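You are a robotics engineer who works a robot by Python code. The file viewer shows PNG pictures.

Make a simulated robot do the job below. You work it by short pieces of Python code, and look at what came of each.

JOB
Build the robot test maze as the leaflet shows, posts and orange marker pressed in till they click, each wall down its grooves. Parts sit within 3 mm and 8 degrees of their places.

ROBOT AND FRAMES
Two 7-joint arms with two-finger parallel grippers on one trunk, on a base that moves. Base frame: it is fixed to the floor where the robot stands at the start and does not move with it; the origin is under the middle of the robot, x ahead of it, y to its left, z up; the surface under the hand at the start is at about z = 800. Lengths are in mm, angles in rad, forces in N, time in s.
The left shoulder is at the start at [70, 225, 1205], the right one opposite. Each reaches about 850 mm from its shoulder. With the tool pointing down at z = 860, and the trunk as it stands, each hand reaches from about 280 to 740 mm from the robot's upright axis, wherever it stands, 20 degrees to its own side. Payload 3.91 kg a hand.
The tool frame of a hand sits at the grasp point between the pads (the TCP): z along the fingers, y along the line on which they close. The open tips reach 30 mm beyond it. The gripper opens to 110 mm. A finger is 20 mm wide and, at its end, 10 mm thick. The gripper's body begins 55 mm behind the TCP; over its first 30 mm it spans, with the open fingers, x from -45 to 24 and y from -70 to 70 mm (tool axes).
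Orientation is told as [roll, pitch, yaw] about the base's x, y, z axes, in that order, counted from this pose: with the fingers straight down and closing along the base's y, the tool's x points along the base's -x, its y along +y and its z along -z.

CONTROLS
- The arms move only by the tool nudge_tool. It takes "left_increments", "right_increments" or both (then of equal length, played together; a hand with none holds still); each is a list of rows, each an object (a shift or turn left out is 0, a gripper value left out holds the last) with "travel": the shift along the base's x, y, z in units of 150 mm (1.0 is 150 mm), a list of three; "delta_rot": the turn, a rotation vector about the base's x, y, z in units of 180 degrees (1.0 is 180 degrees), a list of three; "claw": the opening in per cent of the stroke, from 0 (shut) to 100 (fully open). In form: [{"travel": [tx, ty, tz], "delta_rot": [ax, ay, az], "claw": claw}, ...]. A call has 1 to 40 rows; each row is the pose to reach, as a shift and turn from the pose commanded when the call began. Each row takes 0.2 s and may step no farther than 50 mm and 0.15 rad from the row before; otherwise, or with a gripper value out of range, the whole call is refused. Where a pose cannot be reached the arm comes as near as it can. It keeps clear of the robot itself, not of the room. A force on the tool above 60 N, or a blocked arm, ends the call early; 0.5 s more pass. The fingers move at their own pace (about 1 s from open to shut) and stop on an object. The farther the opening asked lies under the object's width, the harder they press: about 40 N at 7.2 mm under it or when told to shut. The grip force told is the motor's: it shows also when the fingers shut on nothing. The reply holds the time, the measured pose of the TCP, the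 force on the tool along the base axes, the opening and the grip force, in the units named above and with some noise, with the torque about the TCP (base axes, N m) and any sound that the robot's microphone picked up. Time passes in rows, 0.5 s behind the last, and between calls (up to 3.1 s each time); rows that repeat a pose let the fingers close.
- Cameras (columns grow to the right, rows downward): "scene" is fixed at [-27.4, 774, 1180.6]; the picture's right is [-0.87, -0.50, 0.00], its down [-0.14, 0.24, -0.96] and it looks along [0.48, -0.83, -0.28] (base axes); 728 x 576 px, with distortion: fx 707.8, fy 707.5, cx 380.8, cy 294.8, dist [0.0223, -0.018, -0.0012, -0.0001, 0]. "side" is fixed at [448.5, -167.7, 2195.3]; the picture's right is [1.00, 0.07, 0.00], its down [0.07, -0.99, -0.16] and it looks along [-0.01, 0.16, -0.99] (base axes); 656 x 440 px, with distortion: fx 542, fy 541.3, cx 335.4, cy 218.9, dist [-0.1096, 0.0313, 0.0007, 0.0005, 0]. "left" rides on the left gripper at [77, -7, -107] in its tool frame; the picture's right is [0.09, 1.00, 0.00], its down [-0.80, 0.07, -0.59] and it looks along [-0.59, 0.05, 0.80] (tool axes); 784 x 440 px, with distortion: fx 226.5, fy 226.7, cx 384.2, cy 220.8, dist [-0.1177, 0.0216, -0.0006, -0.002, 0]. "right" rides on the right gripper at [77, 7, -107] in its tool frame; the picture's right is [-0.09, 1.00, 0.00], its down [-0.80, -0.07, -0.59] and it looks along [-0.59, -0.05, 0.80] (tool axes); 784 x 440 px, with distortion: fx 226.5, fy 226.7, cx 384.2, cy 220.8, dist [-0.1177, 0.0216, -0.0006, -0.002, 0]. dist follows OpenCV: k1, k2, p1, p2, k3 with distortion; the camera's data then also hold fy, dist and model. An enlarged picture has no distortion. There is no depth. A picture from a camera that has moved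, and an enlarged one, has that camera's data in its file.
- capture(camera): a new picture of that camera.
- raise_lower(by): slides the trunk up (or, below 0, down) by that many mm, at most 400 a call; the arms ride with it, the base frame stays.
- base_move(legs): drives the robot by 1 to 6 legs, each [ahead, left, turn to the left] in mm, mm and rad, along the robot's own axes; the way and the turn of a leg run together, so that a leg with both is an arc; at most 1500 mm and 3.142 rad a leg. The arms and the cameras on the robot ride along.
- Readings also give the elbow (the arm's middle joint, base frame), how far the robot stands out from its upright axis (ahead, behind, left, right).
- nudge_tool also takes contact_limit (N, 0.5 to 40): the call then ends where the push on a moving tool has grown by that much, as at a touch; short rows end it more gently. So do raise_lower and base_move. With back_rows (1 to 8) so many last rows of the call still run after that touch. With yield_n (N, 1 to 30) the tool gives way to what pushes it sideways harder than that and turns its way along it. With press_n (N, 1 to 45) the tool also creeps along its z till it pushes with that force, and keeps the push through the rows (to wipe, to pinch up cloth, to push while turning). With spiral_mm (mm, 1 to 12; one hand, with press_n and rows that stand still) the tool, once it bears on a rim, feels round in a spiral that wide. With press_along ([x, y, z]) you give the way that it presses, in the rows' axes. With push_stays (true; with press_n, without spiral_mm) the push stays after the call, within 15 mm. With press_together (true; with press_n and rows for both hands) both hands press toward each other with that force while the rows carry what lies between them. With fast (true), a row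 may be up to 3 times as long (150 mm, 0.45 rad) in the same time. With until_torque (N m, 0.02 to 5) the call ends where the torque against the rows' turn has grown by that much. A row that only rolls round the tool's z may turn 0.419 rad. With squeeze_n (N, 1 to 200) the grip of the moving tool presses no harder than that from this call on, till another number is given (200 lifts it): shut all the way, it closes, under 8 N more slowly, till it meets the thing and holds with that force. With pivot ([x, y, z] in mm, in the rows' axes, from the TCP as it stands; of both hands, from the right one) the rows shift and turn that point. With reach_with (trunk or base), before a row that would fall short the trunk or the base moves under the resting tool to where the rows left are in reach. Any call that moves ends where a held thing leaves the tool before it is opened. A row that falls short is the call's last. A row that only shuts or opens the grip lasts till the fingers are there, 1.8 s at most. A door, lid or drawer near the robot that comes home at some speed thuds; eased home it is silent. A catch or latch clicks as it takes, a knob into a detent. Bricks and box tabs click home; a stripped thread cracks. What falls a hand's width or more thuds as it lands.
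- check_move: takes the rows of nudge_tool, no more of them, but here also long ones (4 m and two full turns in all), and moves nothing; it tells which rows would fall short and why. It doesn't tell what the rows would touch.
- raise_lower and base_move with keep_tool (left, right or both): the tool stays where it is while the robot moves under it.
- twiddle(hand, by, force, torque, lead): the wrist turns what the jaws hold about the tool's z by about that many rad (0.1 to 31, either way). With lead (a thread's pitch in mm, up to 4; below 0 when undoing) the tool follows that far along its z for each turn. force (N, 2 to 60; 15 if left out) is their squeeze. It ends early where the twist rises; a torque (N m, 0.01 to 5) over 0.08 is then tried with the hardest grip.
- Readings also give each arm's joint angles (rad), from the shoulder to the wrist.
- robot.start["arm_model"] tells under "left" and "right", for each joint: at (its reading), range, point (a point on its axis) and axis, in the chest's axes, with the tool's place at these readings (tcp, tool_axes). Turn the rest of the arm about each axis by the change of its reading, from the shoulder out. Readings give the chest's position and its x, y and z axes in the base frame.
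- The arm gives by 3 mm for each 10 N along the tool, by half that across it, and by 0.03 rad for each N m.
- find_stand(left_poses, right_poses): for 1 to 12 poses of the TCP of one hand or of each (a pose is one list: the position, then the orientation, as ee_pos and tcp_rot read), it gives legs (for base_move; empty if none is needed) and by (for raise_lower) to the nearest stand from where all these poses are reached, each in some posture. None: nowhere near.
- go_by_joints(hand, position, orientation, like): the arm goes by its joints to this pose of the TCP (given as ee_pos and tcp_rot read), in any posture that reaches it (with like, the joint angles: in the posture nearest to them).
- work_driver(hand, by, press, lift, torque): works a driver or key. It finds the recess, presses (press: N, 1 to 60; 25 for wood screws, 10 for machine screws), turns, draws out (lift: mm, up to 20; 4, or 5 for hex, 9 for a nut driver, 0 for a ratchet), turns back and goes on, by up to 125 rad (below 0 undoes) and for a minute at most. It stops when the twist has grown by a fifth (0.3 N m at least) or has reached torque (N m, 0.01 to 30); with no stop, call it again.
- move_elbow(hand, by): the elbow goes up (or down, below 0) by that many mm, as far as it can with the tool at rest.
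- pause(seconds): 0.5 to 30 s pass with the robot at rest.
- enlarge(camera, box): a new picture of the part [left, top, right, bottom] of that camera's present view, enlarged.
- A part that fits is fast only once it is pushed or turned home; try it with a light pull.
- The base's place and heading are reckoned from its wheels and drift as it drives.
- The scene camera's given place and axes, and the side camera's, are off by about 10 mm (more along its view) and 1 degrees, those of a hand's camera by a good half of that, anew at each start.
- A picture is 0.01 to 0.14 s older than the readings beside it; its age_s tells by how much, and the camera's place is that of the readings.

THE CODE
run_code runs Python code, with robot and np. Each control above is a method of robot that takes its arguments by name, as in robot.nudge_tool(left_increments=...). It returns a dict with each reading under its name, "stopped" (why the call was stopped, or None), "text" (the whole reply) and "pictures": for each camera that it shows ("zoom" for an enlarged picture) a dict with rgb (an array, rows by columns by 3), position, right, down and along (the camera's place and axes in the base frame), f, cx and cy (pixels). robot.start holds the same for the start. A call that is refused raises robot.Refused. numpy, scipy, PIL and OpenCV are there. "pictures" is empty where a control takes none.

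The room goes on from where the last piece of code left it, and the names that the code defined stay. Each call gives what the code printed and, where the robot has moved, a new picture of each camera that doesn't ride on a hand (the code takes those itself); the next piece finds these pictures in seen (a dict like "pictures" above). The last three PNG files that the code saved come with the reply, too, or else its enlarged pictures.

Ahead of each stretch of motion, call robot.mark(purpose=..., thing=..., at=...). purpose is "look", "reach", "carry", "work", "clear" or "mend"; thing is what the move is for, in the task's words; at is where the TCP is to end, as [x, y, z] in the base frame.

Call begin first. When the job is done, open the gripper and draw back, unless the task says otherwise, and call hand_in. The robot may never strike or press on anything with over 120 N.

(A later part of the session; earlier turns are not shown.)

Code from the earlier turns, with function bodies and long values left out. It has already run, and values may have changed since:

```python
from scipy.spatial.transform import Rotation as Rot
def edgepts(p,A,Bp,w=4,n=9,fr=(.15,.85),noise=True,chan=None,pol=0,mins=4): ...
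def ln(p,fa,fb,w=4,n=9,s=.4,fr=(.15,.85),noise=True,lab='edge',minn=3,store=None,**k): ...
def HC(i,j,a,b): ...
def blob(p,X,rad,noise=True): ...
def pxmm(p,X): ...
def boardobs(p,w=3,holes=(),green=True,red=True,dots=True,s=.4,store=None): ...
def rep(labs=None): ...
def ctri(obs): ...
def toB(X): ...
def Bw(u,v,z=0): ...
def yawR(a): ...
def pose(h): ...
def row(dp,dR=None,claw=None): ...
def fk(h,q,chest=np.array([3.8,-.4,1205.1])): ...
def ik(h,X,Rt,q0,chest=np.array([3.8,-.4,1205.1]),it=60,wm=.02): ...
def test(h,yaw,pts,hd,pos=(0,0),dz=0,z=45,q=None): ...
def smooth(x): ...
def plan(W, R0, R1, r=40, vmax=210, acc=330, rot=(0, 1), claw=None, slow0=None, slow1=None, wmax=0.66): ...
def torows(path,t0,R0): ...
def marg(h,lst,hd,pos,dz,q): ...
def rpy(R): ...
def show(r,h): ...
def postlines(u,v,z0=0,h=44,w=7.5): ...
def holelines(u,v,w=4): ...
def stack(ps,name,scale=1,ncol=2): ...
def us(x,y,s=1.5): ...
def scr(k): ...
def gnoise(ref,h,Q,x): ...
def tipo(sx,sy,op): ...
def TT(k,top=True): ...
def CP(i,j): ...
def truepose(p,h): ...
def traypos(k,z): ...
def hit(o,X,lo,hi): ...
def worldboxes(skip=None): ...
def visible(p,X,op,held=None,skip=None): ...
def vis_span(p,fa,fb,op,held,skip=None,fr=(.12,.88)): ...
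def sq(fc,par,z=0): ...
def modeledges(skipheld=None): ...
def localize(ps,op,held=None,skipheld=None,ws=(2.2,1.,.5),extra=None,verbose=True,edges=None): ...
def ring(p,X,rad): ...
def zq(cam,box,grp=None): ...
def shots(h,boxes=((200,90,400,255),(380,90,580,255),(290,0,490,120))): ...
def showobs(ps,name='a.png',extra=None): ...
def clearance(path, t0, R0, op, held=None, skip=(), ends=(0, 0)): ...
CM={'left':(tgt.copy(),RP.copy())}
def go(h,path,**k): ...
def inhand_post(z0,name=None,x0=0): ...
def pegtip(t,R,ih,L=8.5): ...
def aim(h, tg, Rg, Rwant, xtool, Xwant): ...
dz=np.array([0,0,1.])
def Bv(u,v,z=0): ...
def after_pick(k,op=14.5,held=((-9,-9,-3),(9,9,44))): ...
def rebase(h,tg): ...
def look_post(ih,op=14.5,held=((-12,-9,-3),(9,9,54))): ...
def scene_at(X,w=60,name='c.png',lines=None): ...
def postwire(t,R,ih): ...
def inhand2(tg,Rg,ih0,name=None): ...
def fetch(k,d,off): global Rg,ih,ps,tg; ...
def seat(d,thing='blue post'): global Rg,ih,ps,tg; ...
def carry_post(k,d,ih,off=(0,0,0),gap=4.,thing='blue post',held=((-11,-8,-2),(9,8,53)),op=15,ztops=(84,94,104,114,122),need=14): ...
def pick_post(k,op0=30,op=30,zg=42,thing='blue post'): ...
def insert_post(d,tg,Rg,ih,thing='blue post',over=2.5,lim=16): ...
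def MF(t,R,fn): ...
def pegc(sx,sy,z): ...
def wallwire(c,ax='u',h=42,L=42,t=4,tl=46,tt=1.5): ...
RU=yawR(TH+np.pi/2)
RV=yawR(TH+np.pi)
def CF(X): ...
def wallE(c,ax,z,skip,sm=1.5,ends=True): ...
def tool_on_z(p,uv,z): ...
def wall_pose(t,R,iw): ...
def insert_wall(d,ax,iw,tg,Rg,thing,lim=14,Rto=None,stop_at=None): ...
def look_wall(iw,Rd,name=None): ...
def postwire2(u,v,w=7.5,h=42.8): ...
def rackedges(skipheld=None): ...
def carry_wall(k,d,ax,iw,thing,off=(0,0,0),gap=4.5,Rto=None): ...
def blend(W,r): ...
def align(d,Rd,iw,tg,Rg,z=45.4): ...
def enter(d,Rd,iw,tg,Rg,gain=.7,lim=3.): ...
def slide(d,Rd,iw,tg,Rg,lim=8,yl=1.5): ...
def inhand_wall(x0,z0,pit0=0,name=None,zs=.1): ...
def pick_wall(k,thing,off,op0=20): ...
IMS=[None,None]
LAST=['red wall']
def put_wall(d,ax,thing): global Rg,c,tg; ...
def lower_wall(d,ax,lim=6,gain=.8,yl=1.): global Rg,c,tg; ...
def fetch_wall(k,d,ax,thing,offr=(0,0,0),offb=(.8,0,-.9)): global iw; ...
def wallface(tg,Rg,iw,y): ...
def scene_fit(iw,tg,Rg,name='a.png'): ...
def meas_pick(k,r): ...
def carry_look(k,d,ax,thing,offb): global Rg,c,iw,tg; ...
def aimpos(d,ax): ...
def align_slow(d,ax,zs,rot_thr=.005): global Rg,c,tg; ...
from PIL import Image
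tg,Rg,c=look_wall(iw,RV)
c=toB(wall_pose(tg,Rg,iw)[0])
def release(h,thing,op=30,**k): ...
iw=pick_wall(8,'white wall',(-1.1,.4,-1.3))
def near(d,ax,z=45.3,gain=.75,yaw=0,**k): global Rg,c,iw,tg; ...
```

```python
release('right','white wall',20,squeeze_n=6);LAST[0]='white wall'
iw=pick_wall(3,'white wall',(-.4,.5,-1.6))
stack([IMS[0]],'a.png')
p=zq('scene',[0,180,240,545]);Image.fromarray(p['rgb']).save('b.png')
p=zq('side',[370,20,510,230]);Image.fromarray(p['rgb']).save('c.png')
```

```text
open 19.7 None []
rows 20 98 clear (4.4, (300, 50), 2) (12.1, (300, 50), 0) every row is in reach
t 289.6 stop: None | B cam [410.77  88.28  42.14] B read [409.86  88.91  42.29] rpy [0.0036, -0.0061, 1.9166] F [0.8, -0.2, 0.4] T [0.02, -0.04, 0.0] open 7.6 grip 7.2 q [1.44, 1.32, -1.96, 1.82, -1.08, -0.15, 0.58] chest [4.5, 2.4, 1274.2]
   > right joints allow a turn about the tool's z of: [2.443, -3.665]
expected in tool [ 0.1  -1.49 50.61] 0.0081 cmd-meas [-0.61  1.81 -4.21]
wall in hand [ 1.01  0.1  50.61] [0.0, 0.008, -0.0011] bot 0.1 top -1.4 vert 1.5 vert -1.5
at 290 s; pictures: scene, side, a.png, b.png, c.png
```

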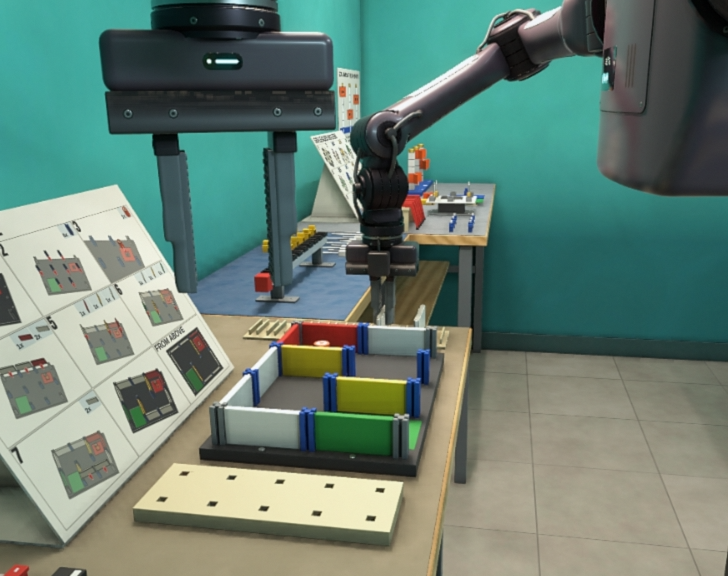

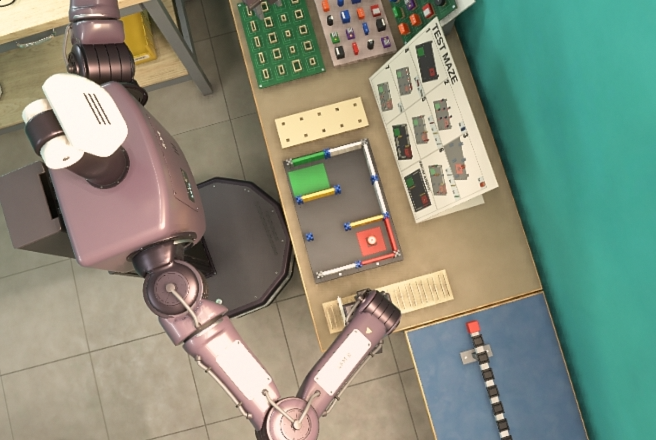

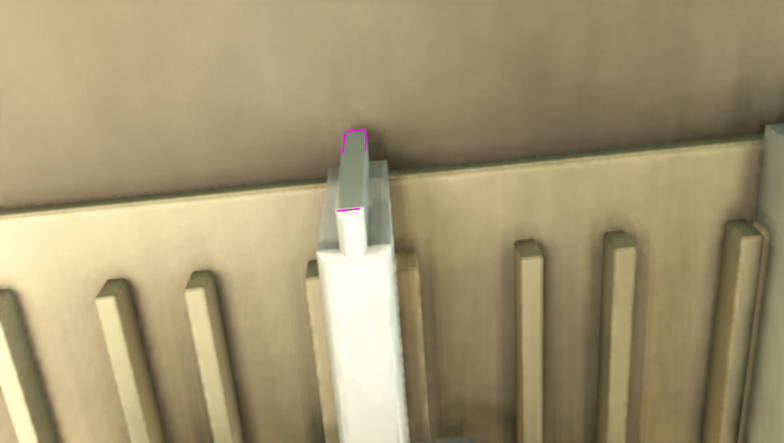

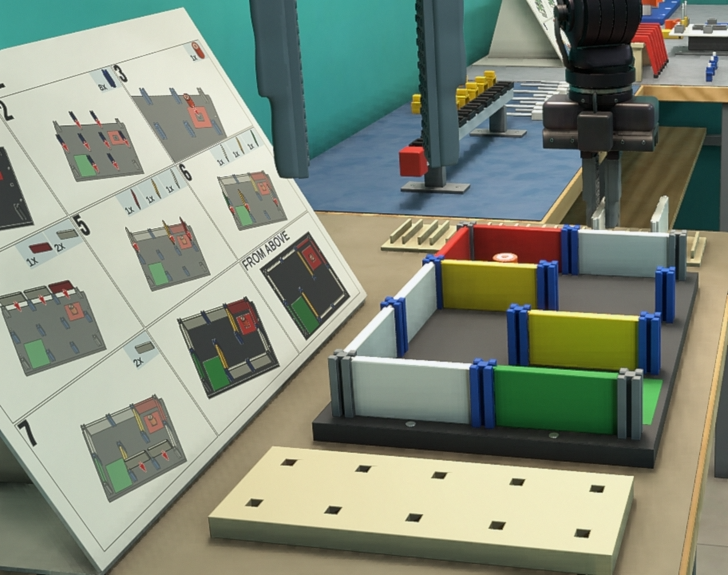

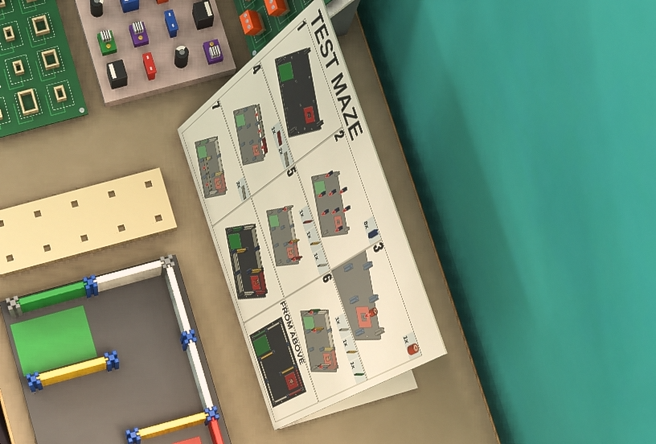

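```python
carry_look(3,(150,0),'u','white wall',(.4,.8,-2))
def boxlines(tg,Rg,iw):
    Rw=Rg@Rot.from_rotvec(iw[3:]).as_matrix();c0=tg+Rg@iw[:3];F=lambda x,y,z:c0+Rw@np.array([x,y,-z])
    L=[]
    for x,y in((-41.6,4),(-45.9,1.45),(41.6,4)):
        L.append([F(x,-y,0),F(x,y,0),F(x,y,42),F(x,-y,42),F(x,-y,0)])
    L.append([F(-41.6,-4,0),F(41.6,-4,0)]);L.append([F(-41.6,-4,42),F(41.6,-4,42)]);L.append([F(-41.6,4,42),F(41.6,4,42)])
    return L
p=scene_at(Bw(150,0,60),w=45,name='c.png',lines=boxlines(tg,Rg,iw))
```

```text
rows 14 zb 64 clear (12.7, (200, 0), 8) (2.1, (200, 0), 13) every row is in reach
t 293.5 stop: None | B cam [150.43  -0.91 100.68] B read [149.6   -0.5  100.19] rpy [0.0045, -0.0016, 1.9151] F [0.0, -0.5, 0.0] T [-0.03, 0.02, -0.02] open 7.5 grip 7.6 q [1.64, 0.63, -2.0, 2.22, -1.22, -0.18, 1.65] chest [4.1, 2.6, 1268.1]
   > right joints allow a turn about the tool's z of: [1.396, -4.712]
loc 36 of 36 rms 0.45 g [ 0.15  0.2  -1.08] [0.0012, 0.0007, 0.0011] true B [150.15  -0.82  99.7 ] rpy [0.0048, -0.003, 1.9162]
wall [151.01  -1.16  49.1 ] [-0.0064, 0.0028, 0.0028] cmd-true [-0.76  1.71 -2.5 ]
wall in hand [ 1.05  0.11 50.6 ] [0.0, 0.0079, -0.001] bot 0.1 top -0.8 vert 1.7 vert -1.9
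at 294 s; pictures: scene, side, b.png, a.png, c.png
```

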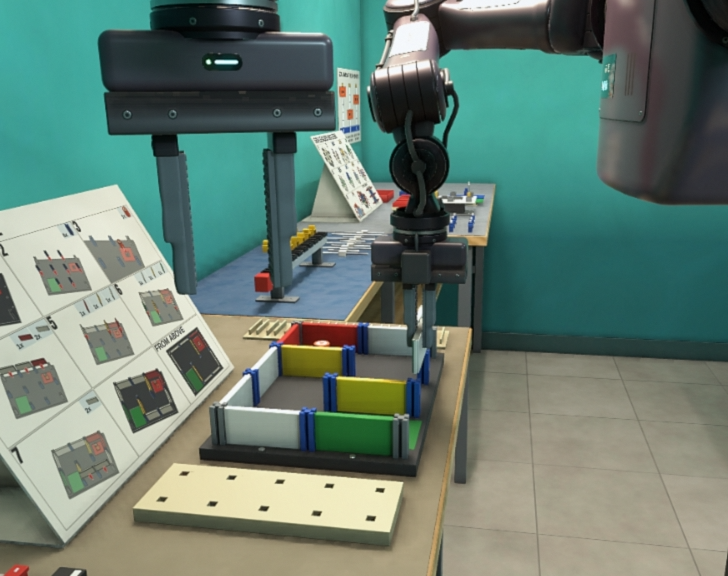

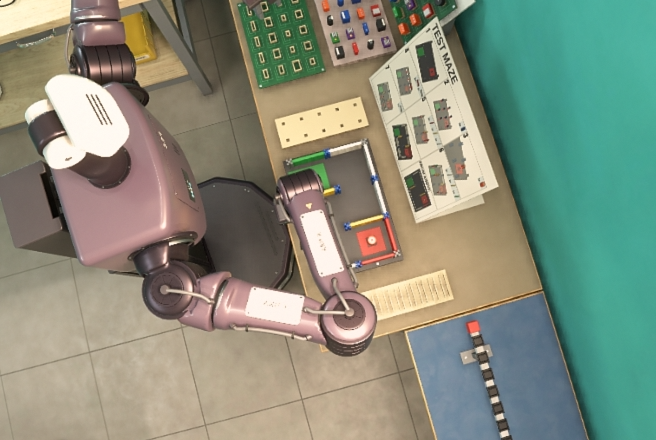

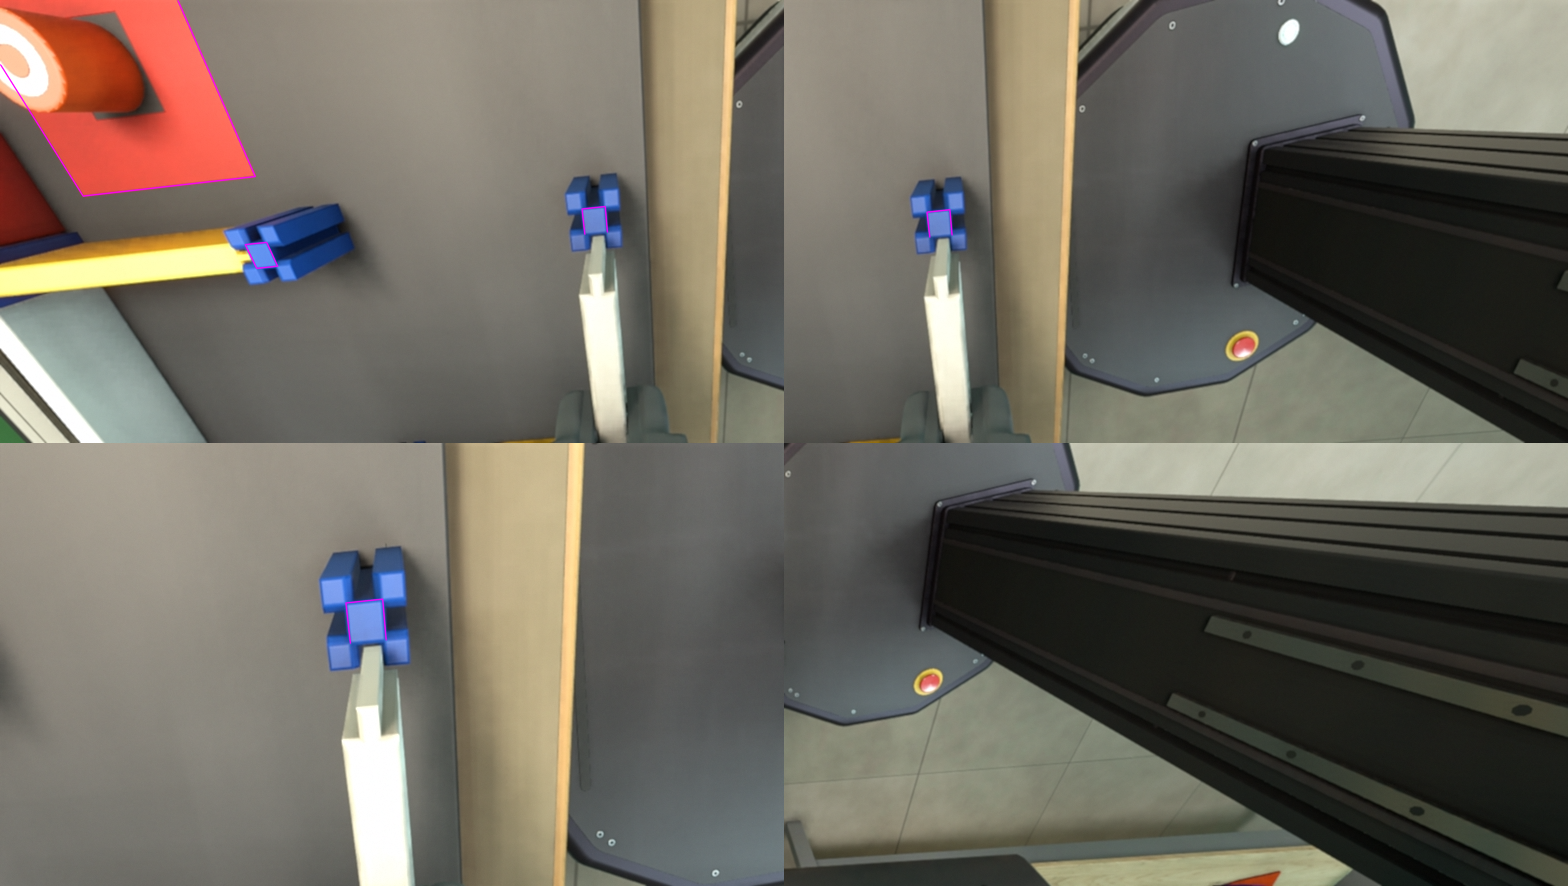

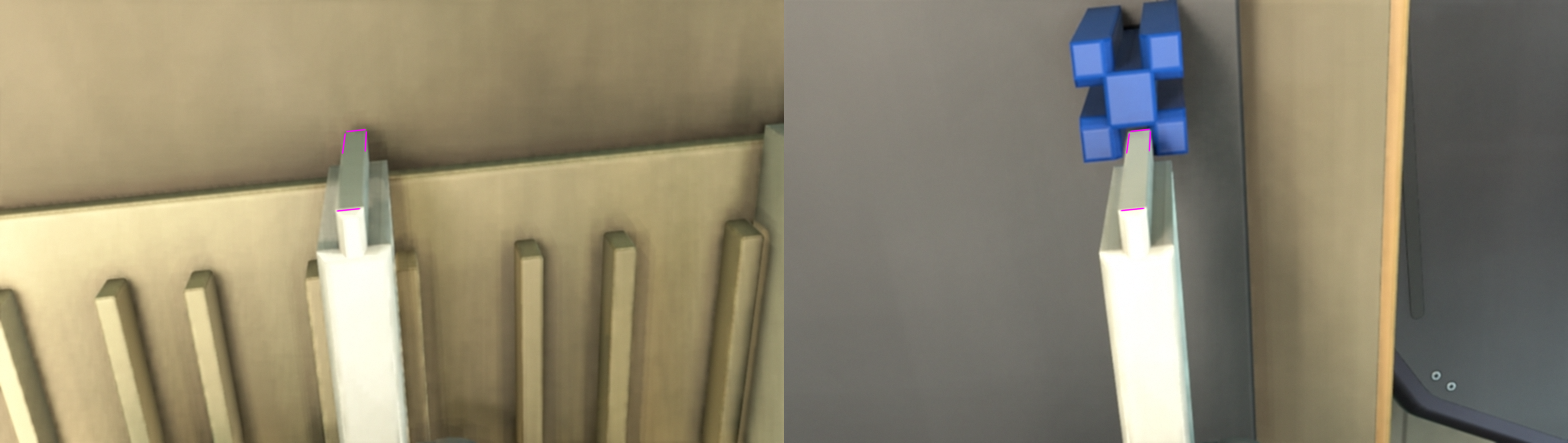

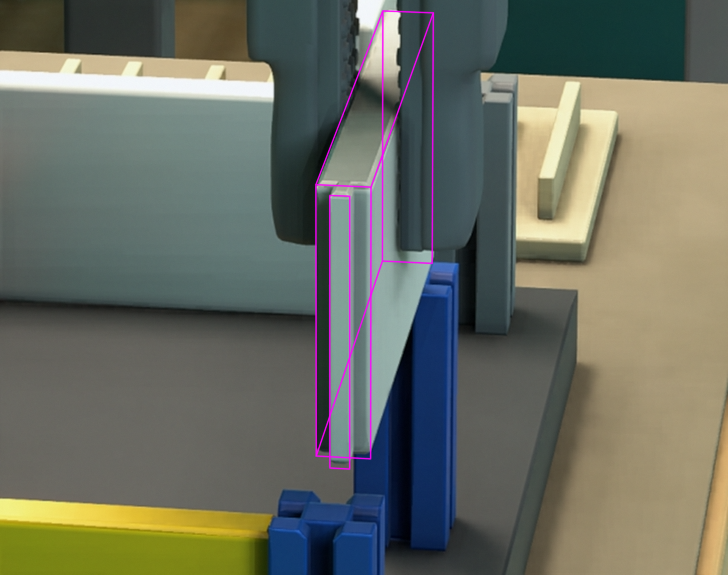

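```python
r=near((150,0),'u',45.7,gain=.7,squeeze_n=3)
p=scene_at(Bw(150,0,55),w=45,name='c.png',lines=boxlines(tg,Rg,iw))
```

```text
t 295.1 stop: None | B cam [150.39  -0.06  96.13] B read [150.42  -0.58  97.09] rpy [0.0006, -0.0006, 1.9158] F [0.1, 0.0, -0.9] T [-0.01, 0.03, 0.02] open 7.5 grip 4.0 q [1.63, 0.62, -2.0, 2.21, -1.22, -0.19, 1.65] chest [4.1, 2.6, 1268.1]
   > right joints allow a turn about the tool's z of: [1.396, -4.712]
loc 36 of 36 rms 0.44 g [0.12 1.06 0.17] [0.0006, -0.0008, 0.0003] true B [149.4    0.49  96.33] rpy [-0.0004, -0.0009, 1.9161]
wall [150.37   0.41  45.72] [-0.0066, -0.0028, 0.0027] cmd-true [-0.61  1.22 -2.52]
at 295 s; pictures: scene, side, b.png, c.png
```

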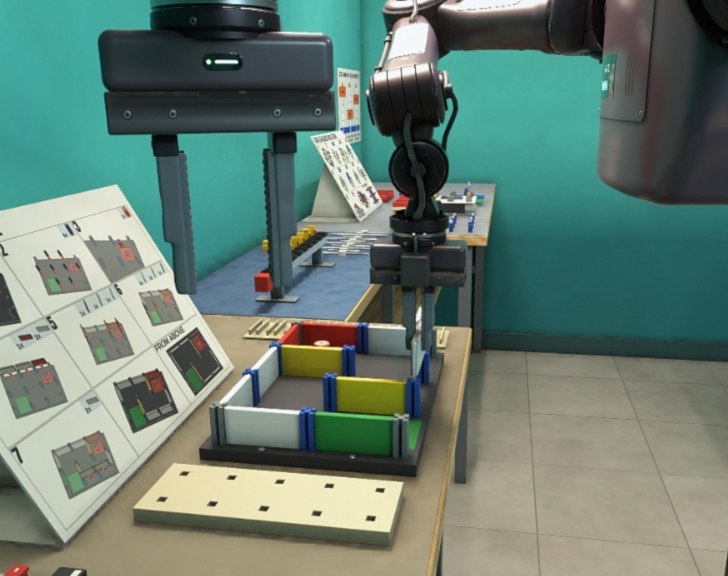

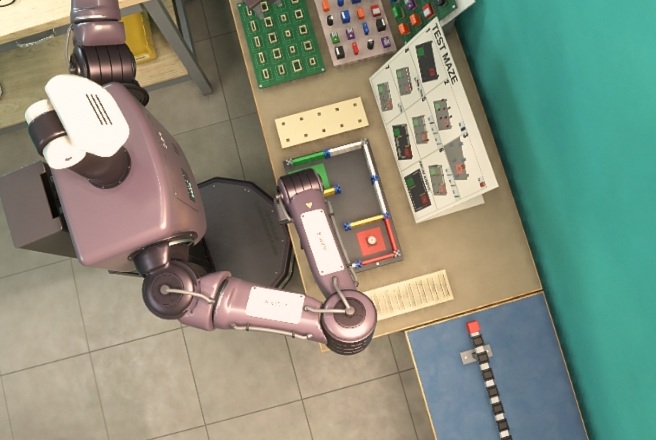

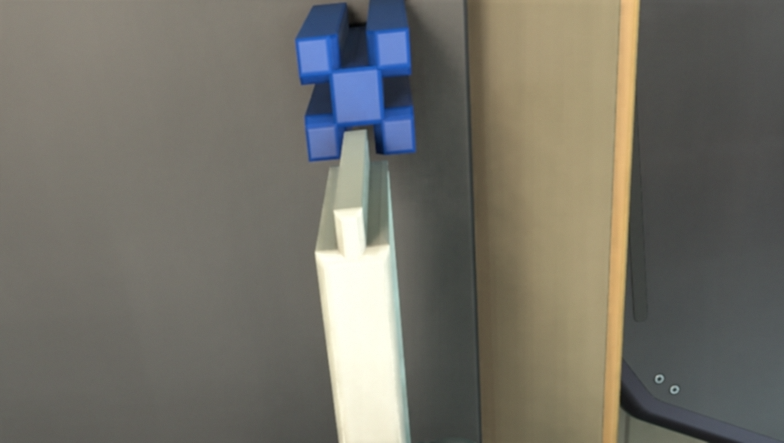

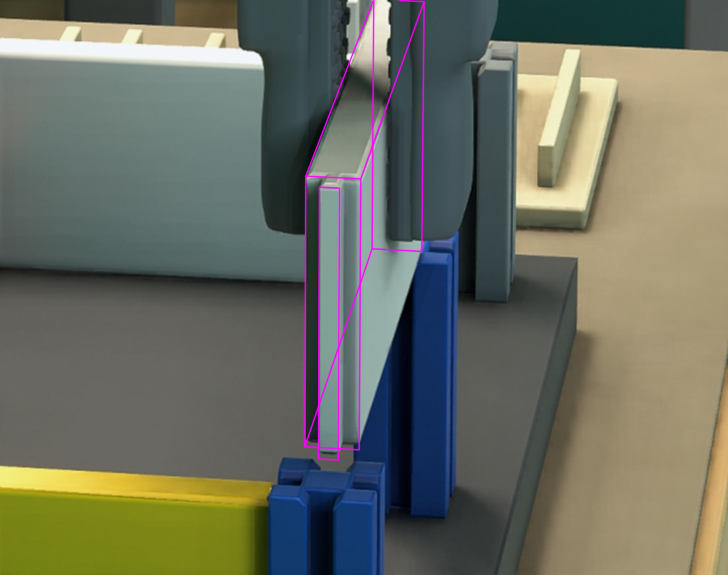

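```python
r=lower_wall((150,0),'u',lim=5,gain=.6,yl=1.)
```

```text
t 298.6 stop: None | B cam [149.45   0.1   50.59] B read [148.56  -0.13  49.79] rpy [0.0029, 0.0023, 1.915] F [-0.4, -0.5, -0.8] T [0.02, 0.02, -0.02] open 7.7 grip 4.5 q [1.53, 0.59, -2.06, 2.11, -1.14, -0.29, 1.57] chest [4.0, 2.6, 1268.2]
   > right joints allow a turn about the tool's z of: [1.571, -4.712]
loc 29 of 29 rms 0.69 g [ 0.02  0.74 -0.87] [0.0001, -0.0023, 0.0013] true B [148.83   0.49  49.68] rpy [0.0007, 0.003, 1.9163]
wall [150.     0.36  -0.93] [-0.0106, -0.0031, 0.0029] cmd-true [-0.26  0.97 -2.79]
at 299 s; pictures: scene, side, c.png
```

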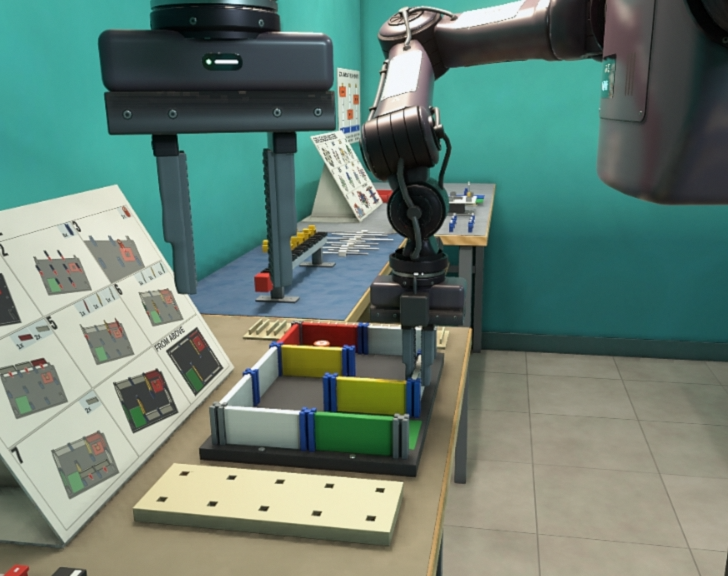

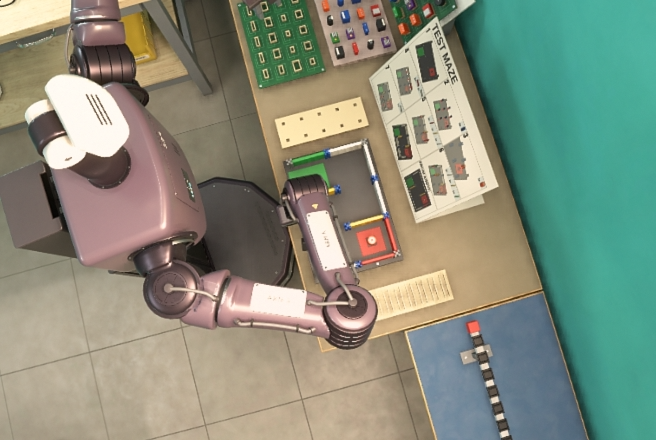

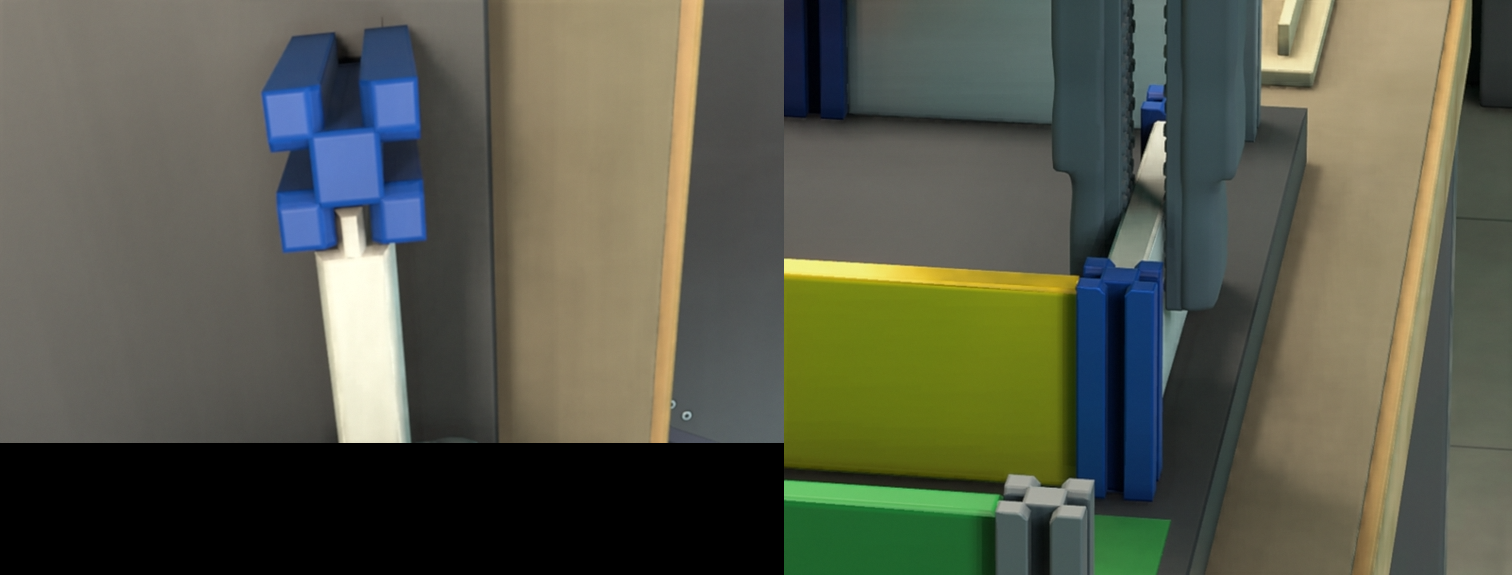

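```python
release('right','white wall',20,squeeze_n=6)
iw=pick_wall(1,'white wall',(-.9,.9,-2.2))
stack([IMS[0]],'a.png')
```

```text
open 19.6 None []
rows 15 98 clear (3.9, (150, 0), 2) (15.3, (150, 0), 0) every row is in reach
t 303.9 stop: None | B cam [412.66  30.56  40.29] B read [411.01  30.72  40.89] rpy [-0.0003, -0.0013, 1.9163] F [0.6, -0.2, 2.2] T [0.02, 0.0, 0.01] open 6.9 grip 17.8 q [1.63, 1.48, -2.18, 2.02, -1.06, -0.23, 0.6] chest [3.2, 2.2, 1266.1]
   > right joints allow a turn about the tool's z of: [2.269, -3.491]
expected in tool [-1.67  0.75 48.99] 0.0033 cmd-meas [-2.64  0.16 -3.19]
wall in hand [-1.41  0.19 48.99] [0.0, 0.0032, -0.0004] bot 0.0 top -0.9 vert 1.2 vert -1.6
at 304 s; pictures: scene, side, a.png
```

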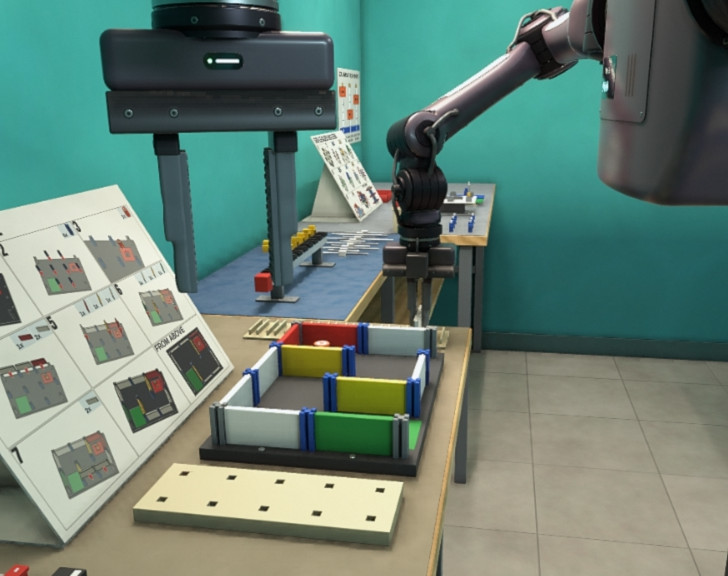

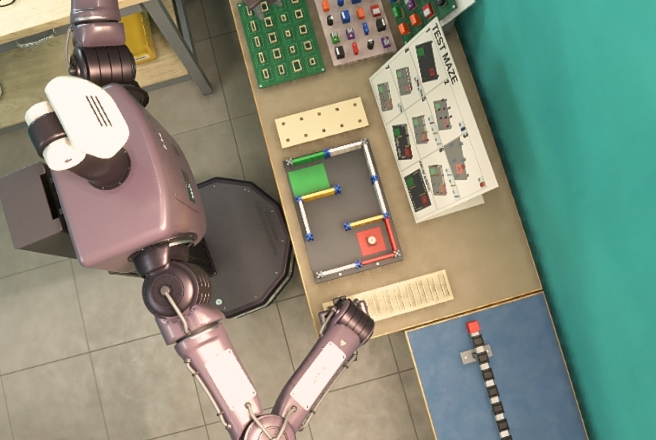

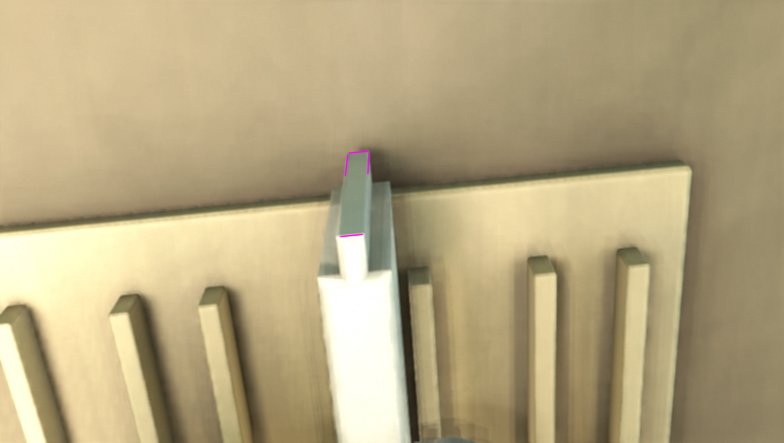

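```python
carry_look(1,(250,0),'u','white wall',(-.5,1.1,-2))
p=scene_at(Bw(250,0,60),w=40,name='c.png',lines=boxlines(tg,Rg,iw))
```

```text
rows 12 zb 64 clear (12.6, (300, 0), 6) (2.1, (300, 0), 11) every row is in reach
t 306.7 stop: None | B cam [252.99   1.75  98.9 ] B read [252.87   0.77  98.49] rpy [0.0008, 0.0011, 1.9166] F [-0.3, 0.0, 0.7] T [0.01, -0.01, -0.02] open 6.9 grip 17.8 q [1.63, 1.06, -2.03, 2.31, -1.24, -0.25, 1.31] chest [5.4, 2.9, 1268.1]
   > right joints allow a turn about the tool's z of: [1.571, -4.363]
loc 44 of 44 rms 0.38 g [-1.07  0.24 -0.28] [0.0021, 0.002, -0.0005] true B [252.12   0.74  98.82] rpy [0.0019, -0.0016, 1.9161]
wall [250.63   0.45  49.83] [-0.0021, 0.0012, 0.0019] cmd-true [-1.21  0.55 -3.23]
wall in hand [-1.4   0.17 48.99] [0.0, 0.0032, -0.0006] bot 0.0 top -0.6 vert 1.3 vert -1.7
at 307 s; pictures: scene, side, b.png, a.png, c.png
```

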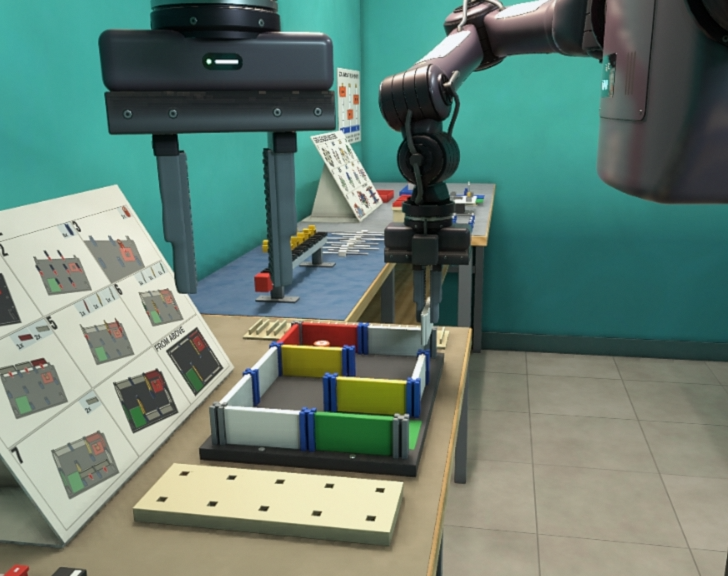

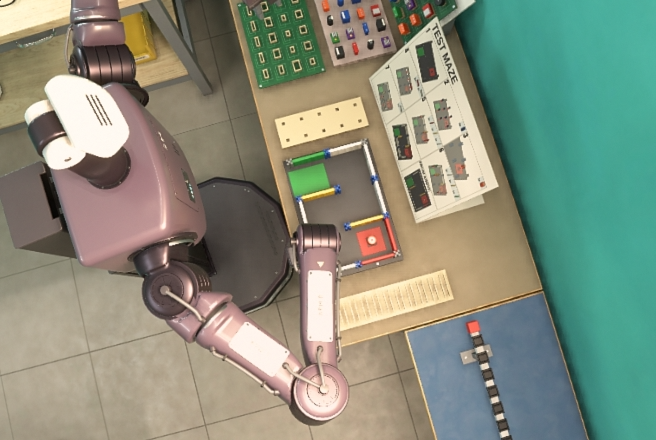

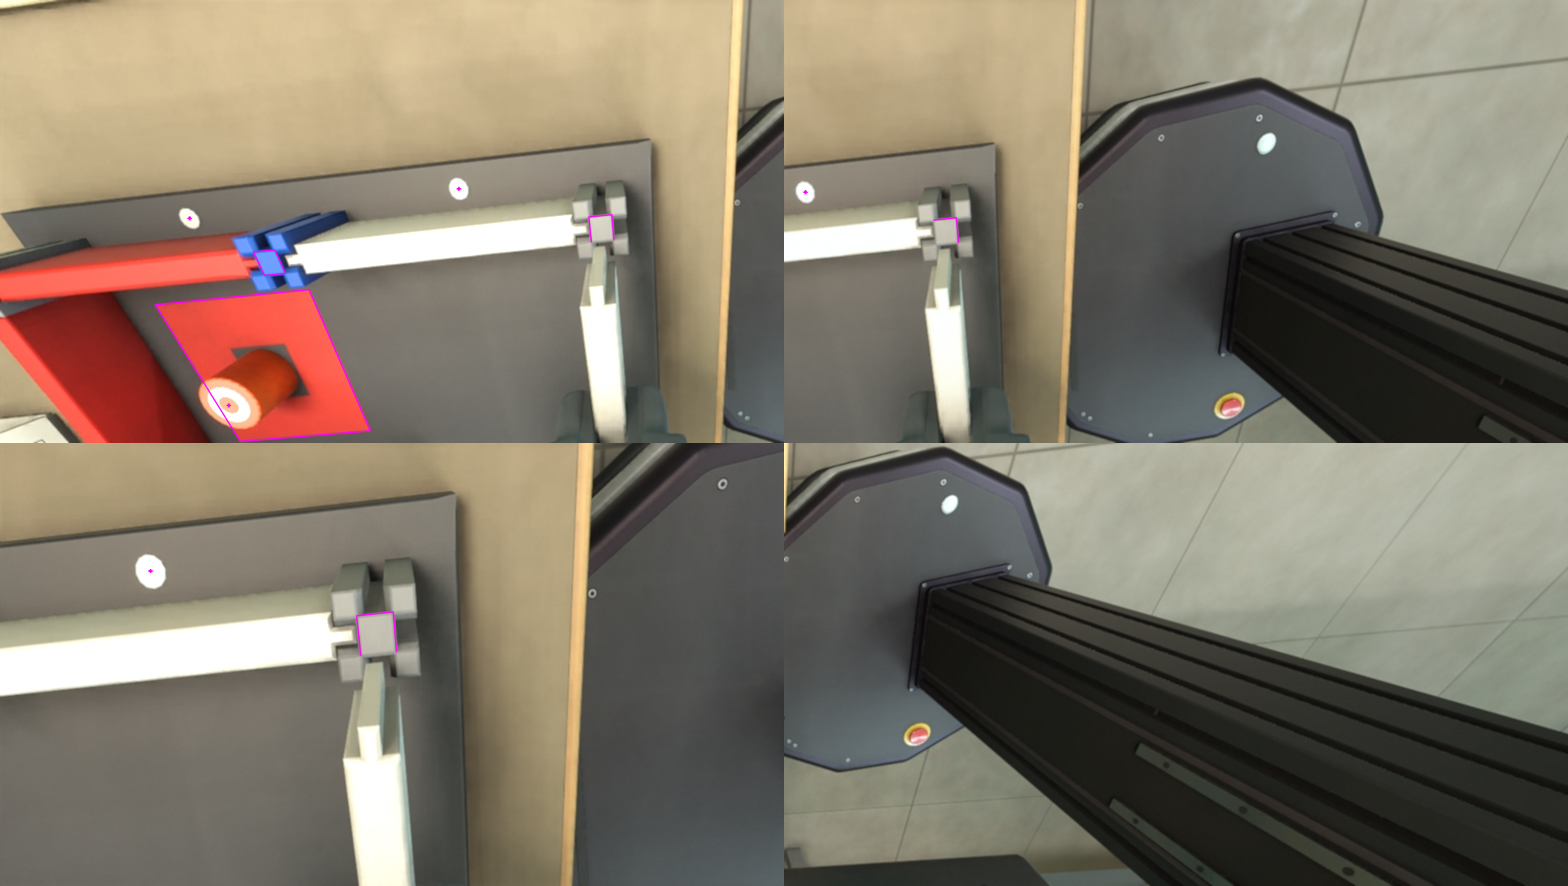

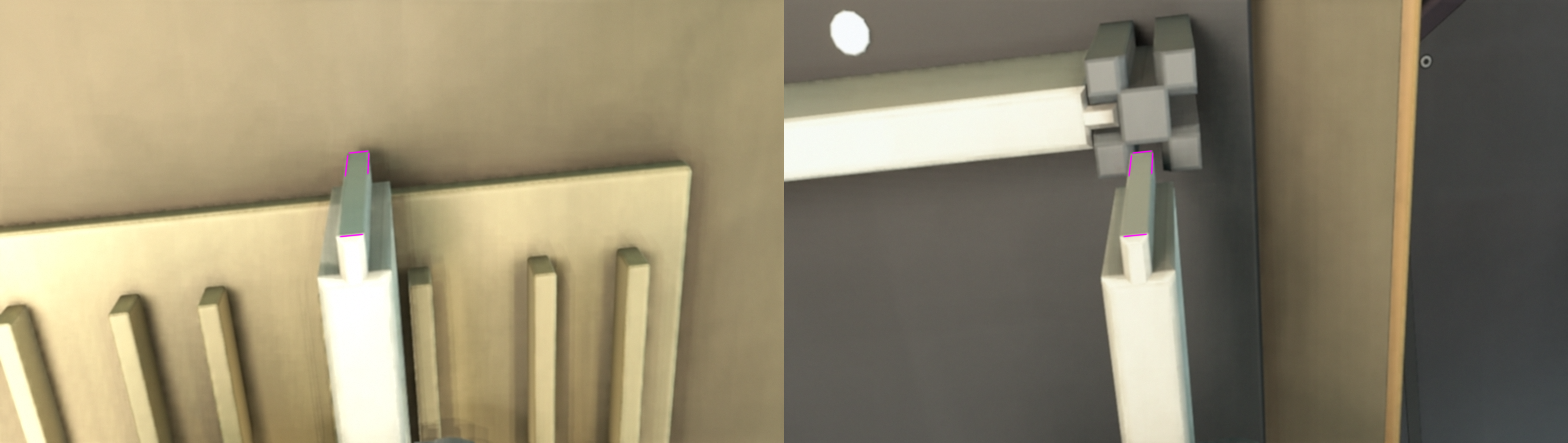

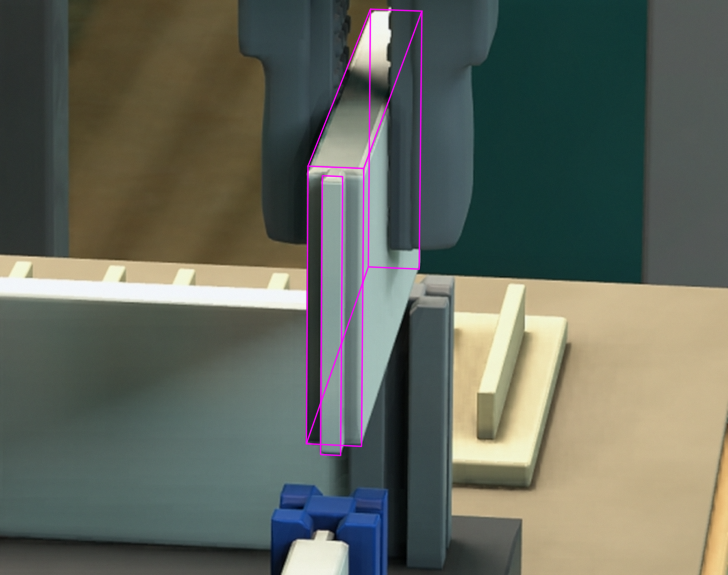

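```python
r=near((250,0),'u',46.2,gain=.55,squeeze_n=3)
p=scene_at(Bw(250,0,55),w=40,name='c.png',lines=boxlines(tg,Rg,iw))
```

```text
t 307.4 stop: None | B cam [251.13  -0.23  95.73] B read [251.71  -0.09  95.79] rpy [0.0013, -0.002, 1.9169] F [-0.3, 0.5, -0.7] T [0.04, 0.0, 0.01] open 6.9 grip 17.1 q [1.62, 1.06, -2.03, 2.31, -1.24, -0.26, 1.31] chest [5.3, 2.9, 1268.1]
   > right joints allow a turn about the tool's z of: [1.745, -4.363]
loc 44 of 44 rms 0.44 g [ 0.96 -0.31 -0.48] [-0.0005, 0.0, -0.001] true B [251.8    0.62  95.22] rpy [0.0015, -0.0016, 1.9159]
wall [250.31   0.36  46.23] [-0.002, 0.0009, 0.0017] cmd-true [-1.15  0.42 -3.25]
at 307 s; pictures: scene, side, b.png, c.png
```

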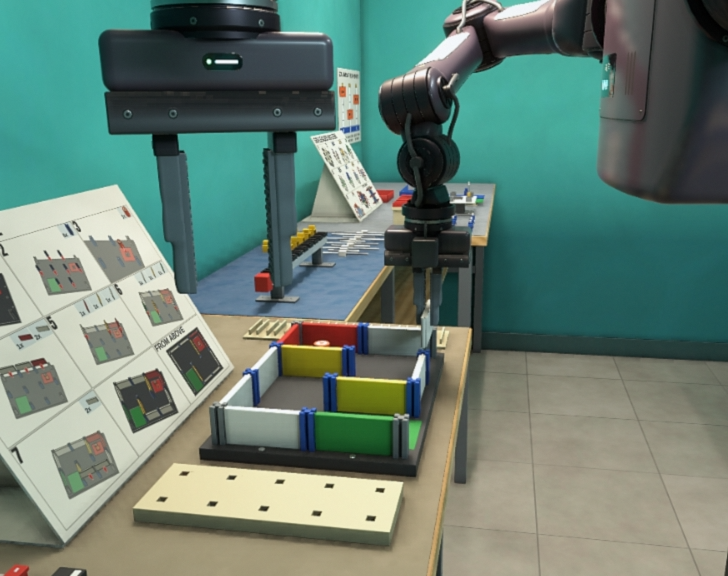

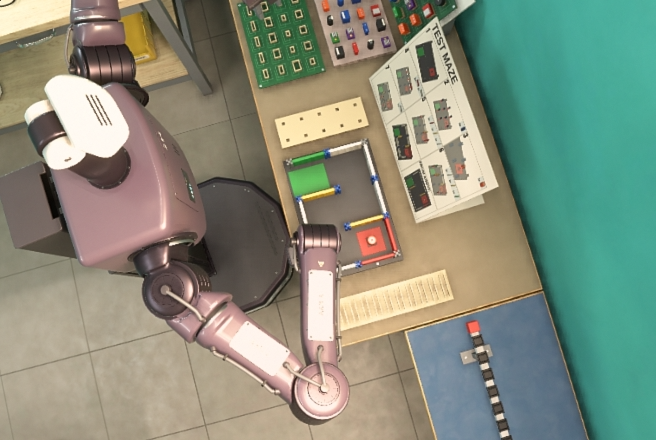

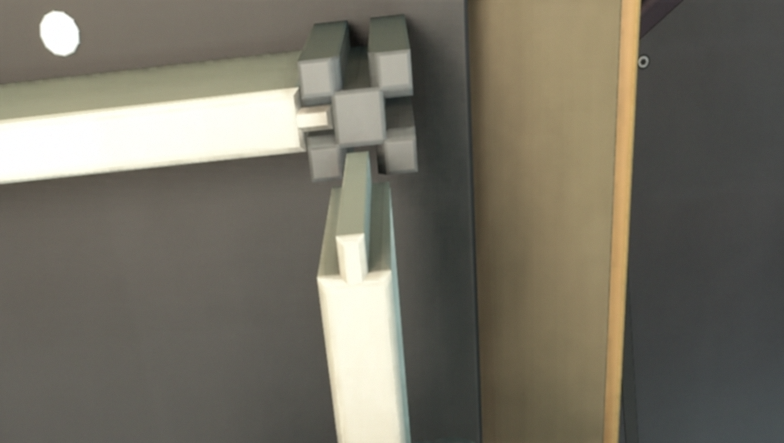

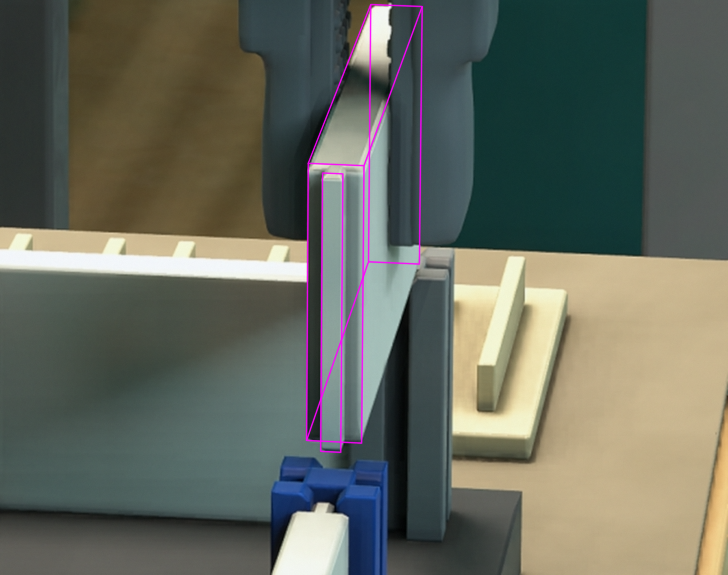

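```python
r=lower_wall((250,0),'u',lim=5,gain=.7,yl=1.)
```

```text
t 311.4 stop: stopped in row 17 (right hand): the force on the tool changed by as much as was asked; the commanded pose now lies on the row's line, as far along as the tool got | B cam [251.72  -0.09  49.48] B read [250.93   0.71  49.39] rpy [-0.0, -0.0013, 1.9159] F [1.3, -1.1, 1.0] T [0.03, 0.02, -0.01] open 6.9 grip 17.7 q [1.5, 1.02, -2.08, 2.21, -1.12, -0.35, 1.23] chest [5.2, 2.9, 1268.1]
   > right joints allow a turn about the tool's z of: [1.745, -4.363]
   > stopped in row 17 (right hand): the force on the tool changed by as much as was asked; the commanded pose now lies on the row's line, as far along as the tool got
loc 37 of 37 rms 0.57 g [ 0.15  0.01 -0.91] [0.0022, 0.0004, -0.0003] true B [251.53   0.12  48.74] rpy [-0.0003, -0.0034, 1.9156]
wall [249.96  -0.06  -0.24] [0.0003, -0.0003, 0.0014] cmd-true [-1.1   0.67 -4.21]
at 311 s; pictures: scene, side, c.png
```

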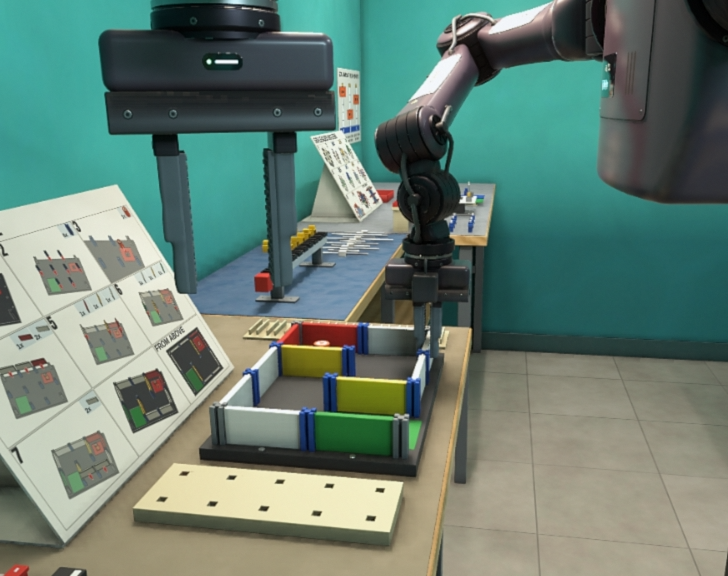

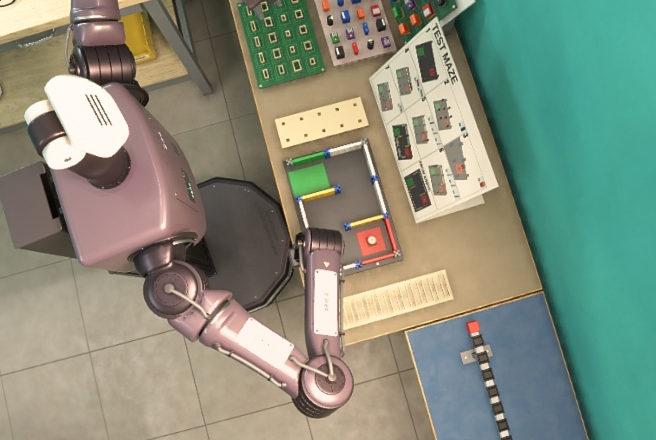

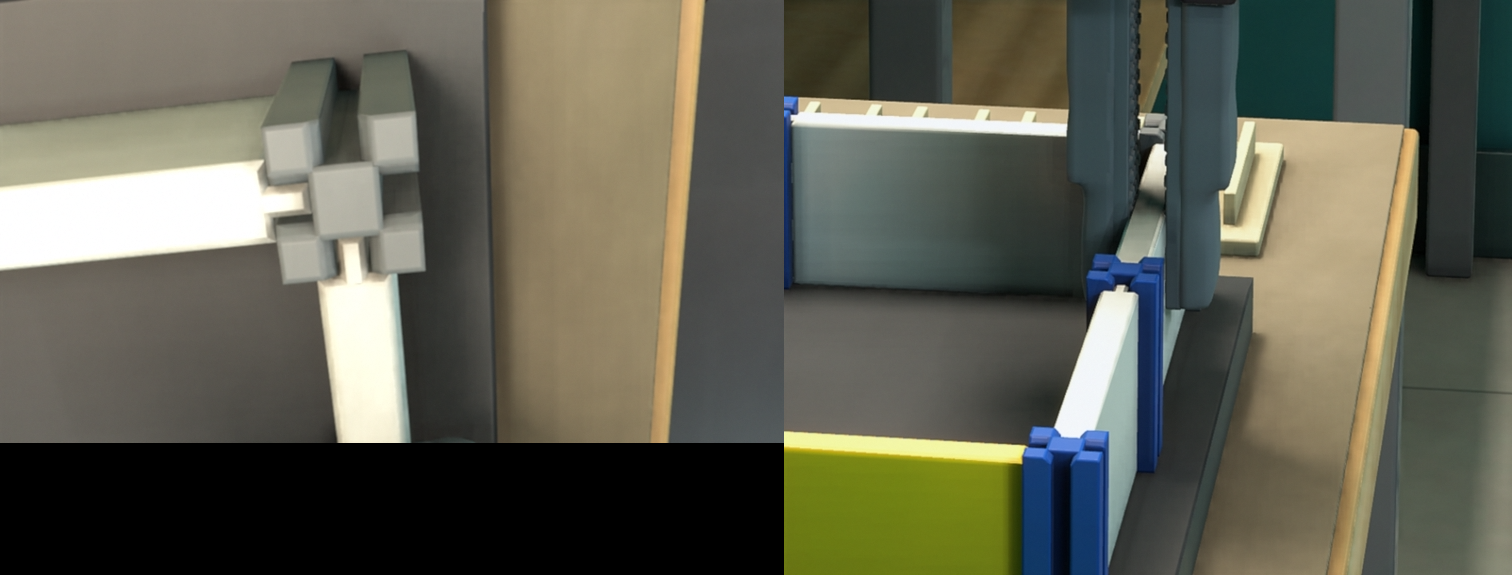

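```python
release('right','white wall',22,squeeze_n=200)
t0,R0=CM['right'];dest=Bw(335,15,205)
path=plan([t0,[*t0[:2],Bw(0,0,125)[2]],dest],R0,R0,r=40,claw=(22,70,.35,.9))
print(clearance(path,t0,R0,22),robot.check_move(right_increments=torows(path,t0,R0))['text'])
ck=robot.check_move(right_increments=torows(path,t0,R0))['text'];assert ck.startswith('every')
robot.mark(purpose='clear',thing='robot test maze',at=[float(x) for x in dest])
r=go('right',path);show(r,'right')
p=zq('right',[190,120,520,400]);Image.fromarray(p['rgb']).save('a.png')
p=zq('scene',[185,290,465,490]);Image.fromarray(p['rgb']).save('b.png')
p=zq('side',[240,125,480,295]);Image.fromarray(p['rgb']).save('c.png')
```

```text
open 22.1 None []
(5.7, (250, 0), 0) every row is in reach
t 315.1 stop: None | B cam [334.84  14.58 210.86] B read [334.84  14.65 210.19] rpy [0.0001, 0.0003, 1.9135] F [0.0, 0.1, 0.6] T [-0.01, -0.02, 0.01] open 73.2 grip 0.1 q [2.49, 1.37, -2.45, 2.4, -1.47, 0.12, 1.08] chest [2.6, 3.1, 1266.5]
   > right joints allow a turn about the tool's z of: [1.92, -4.014]
at 315 s; pictures: scene, side, a.png, b.png, c.png
```

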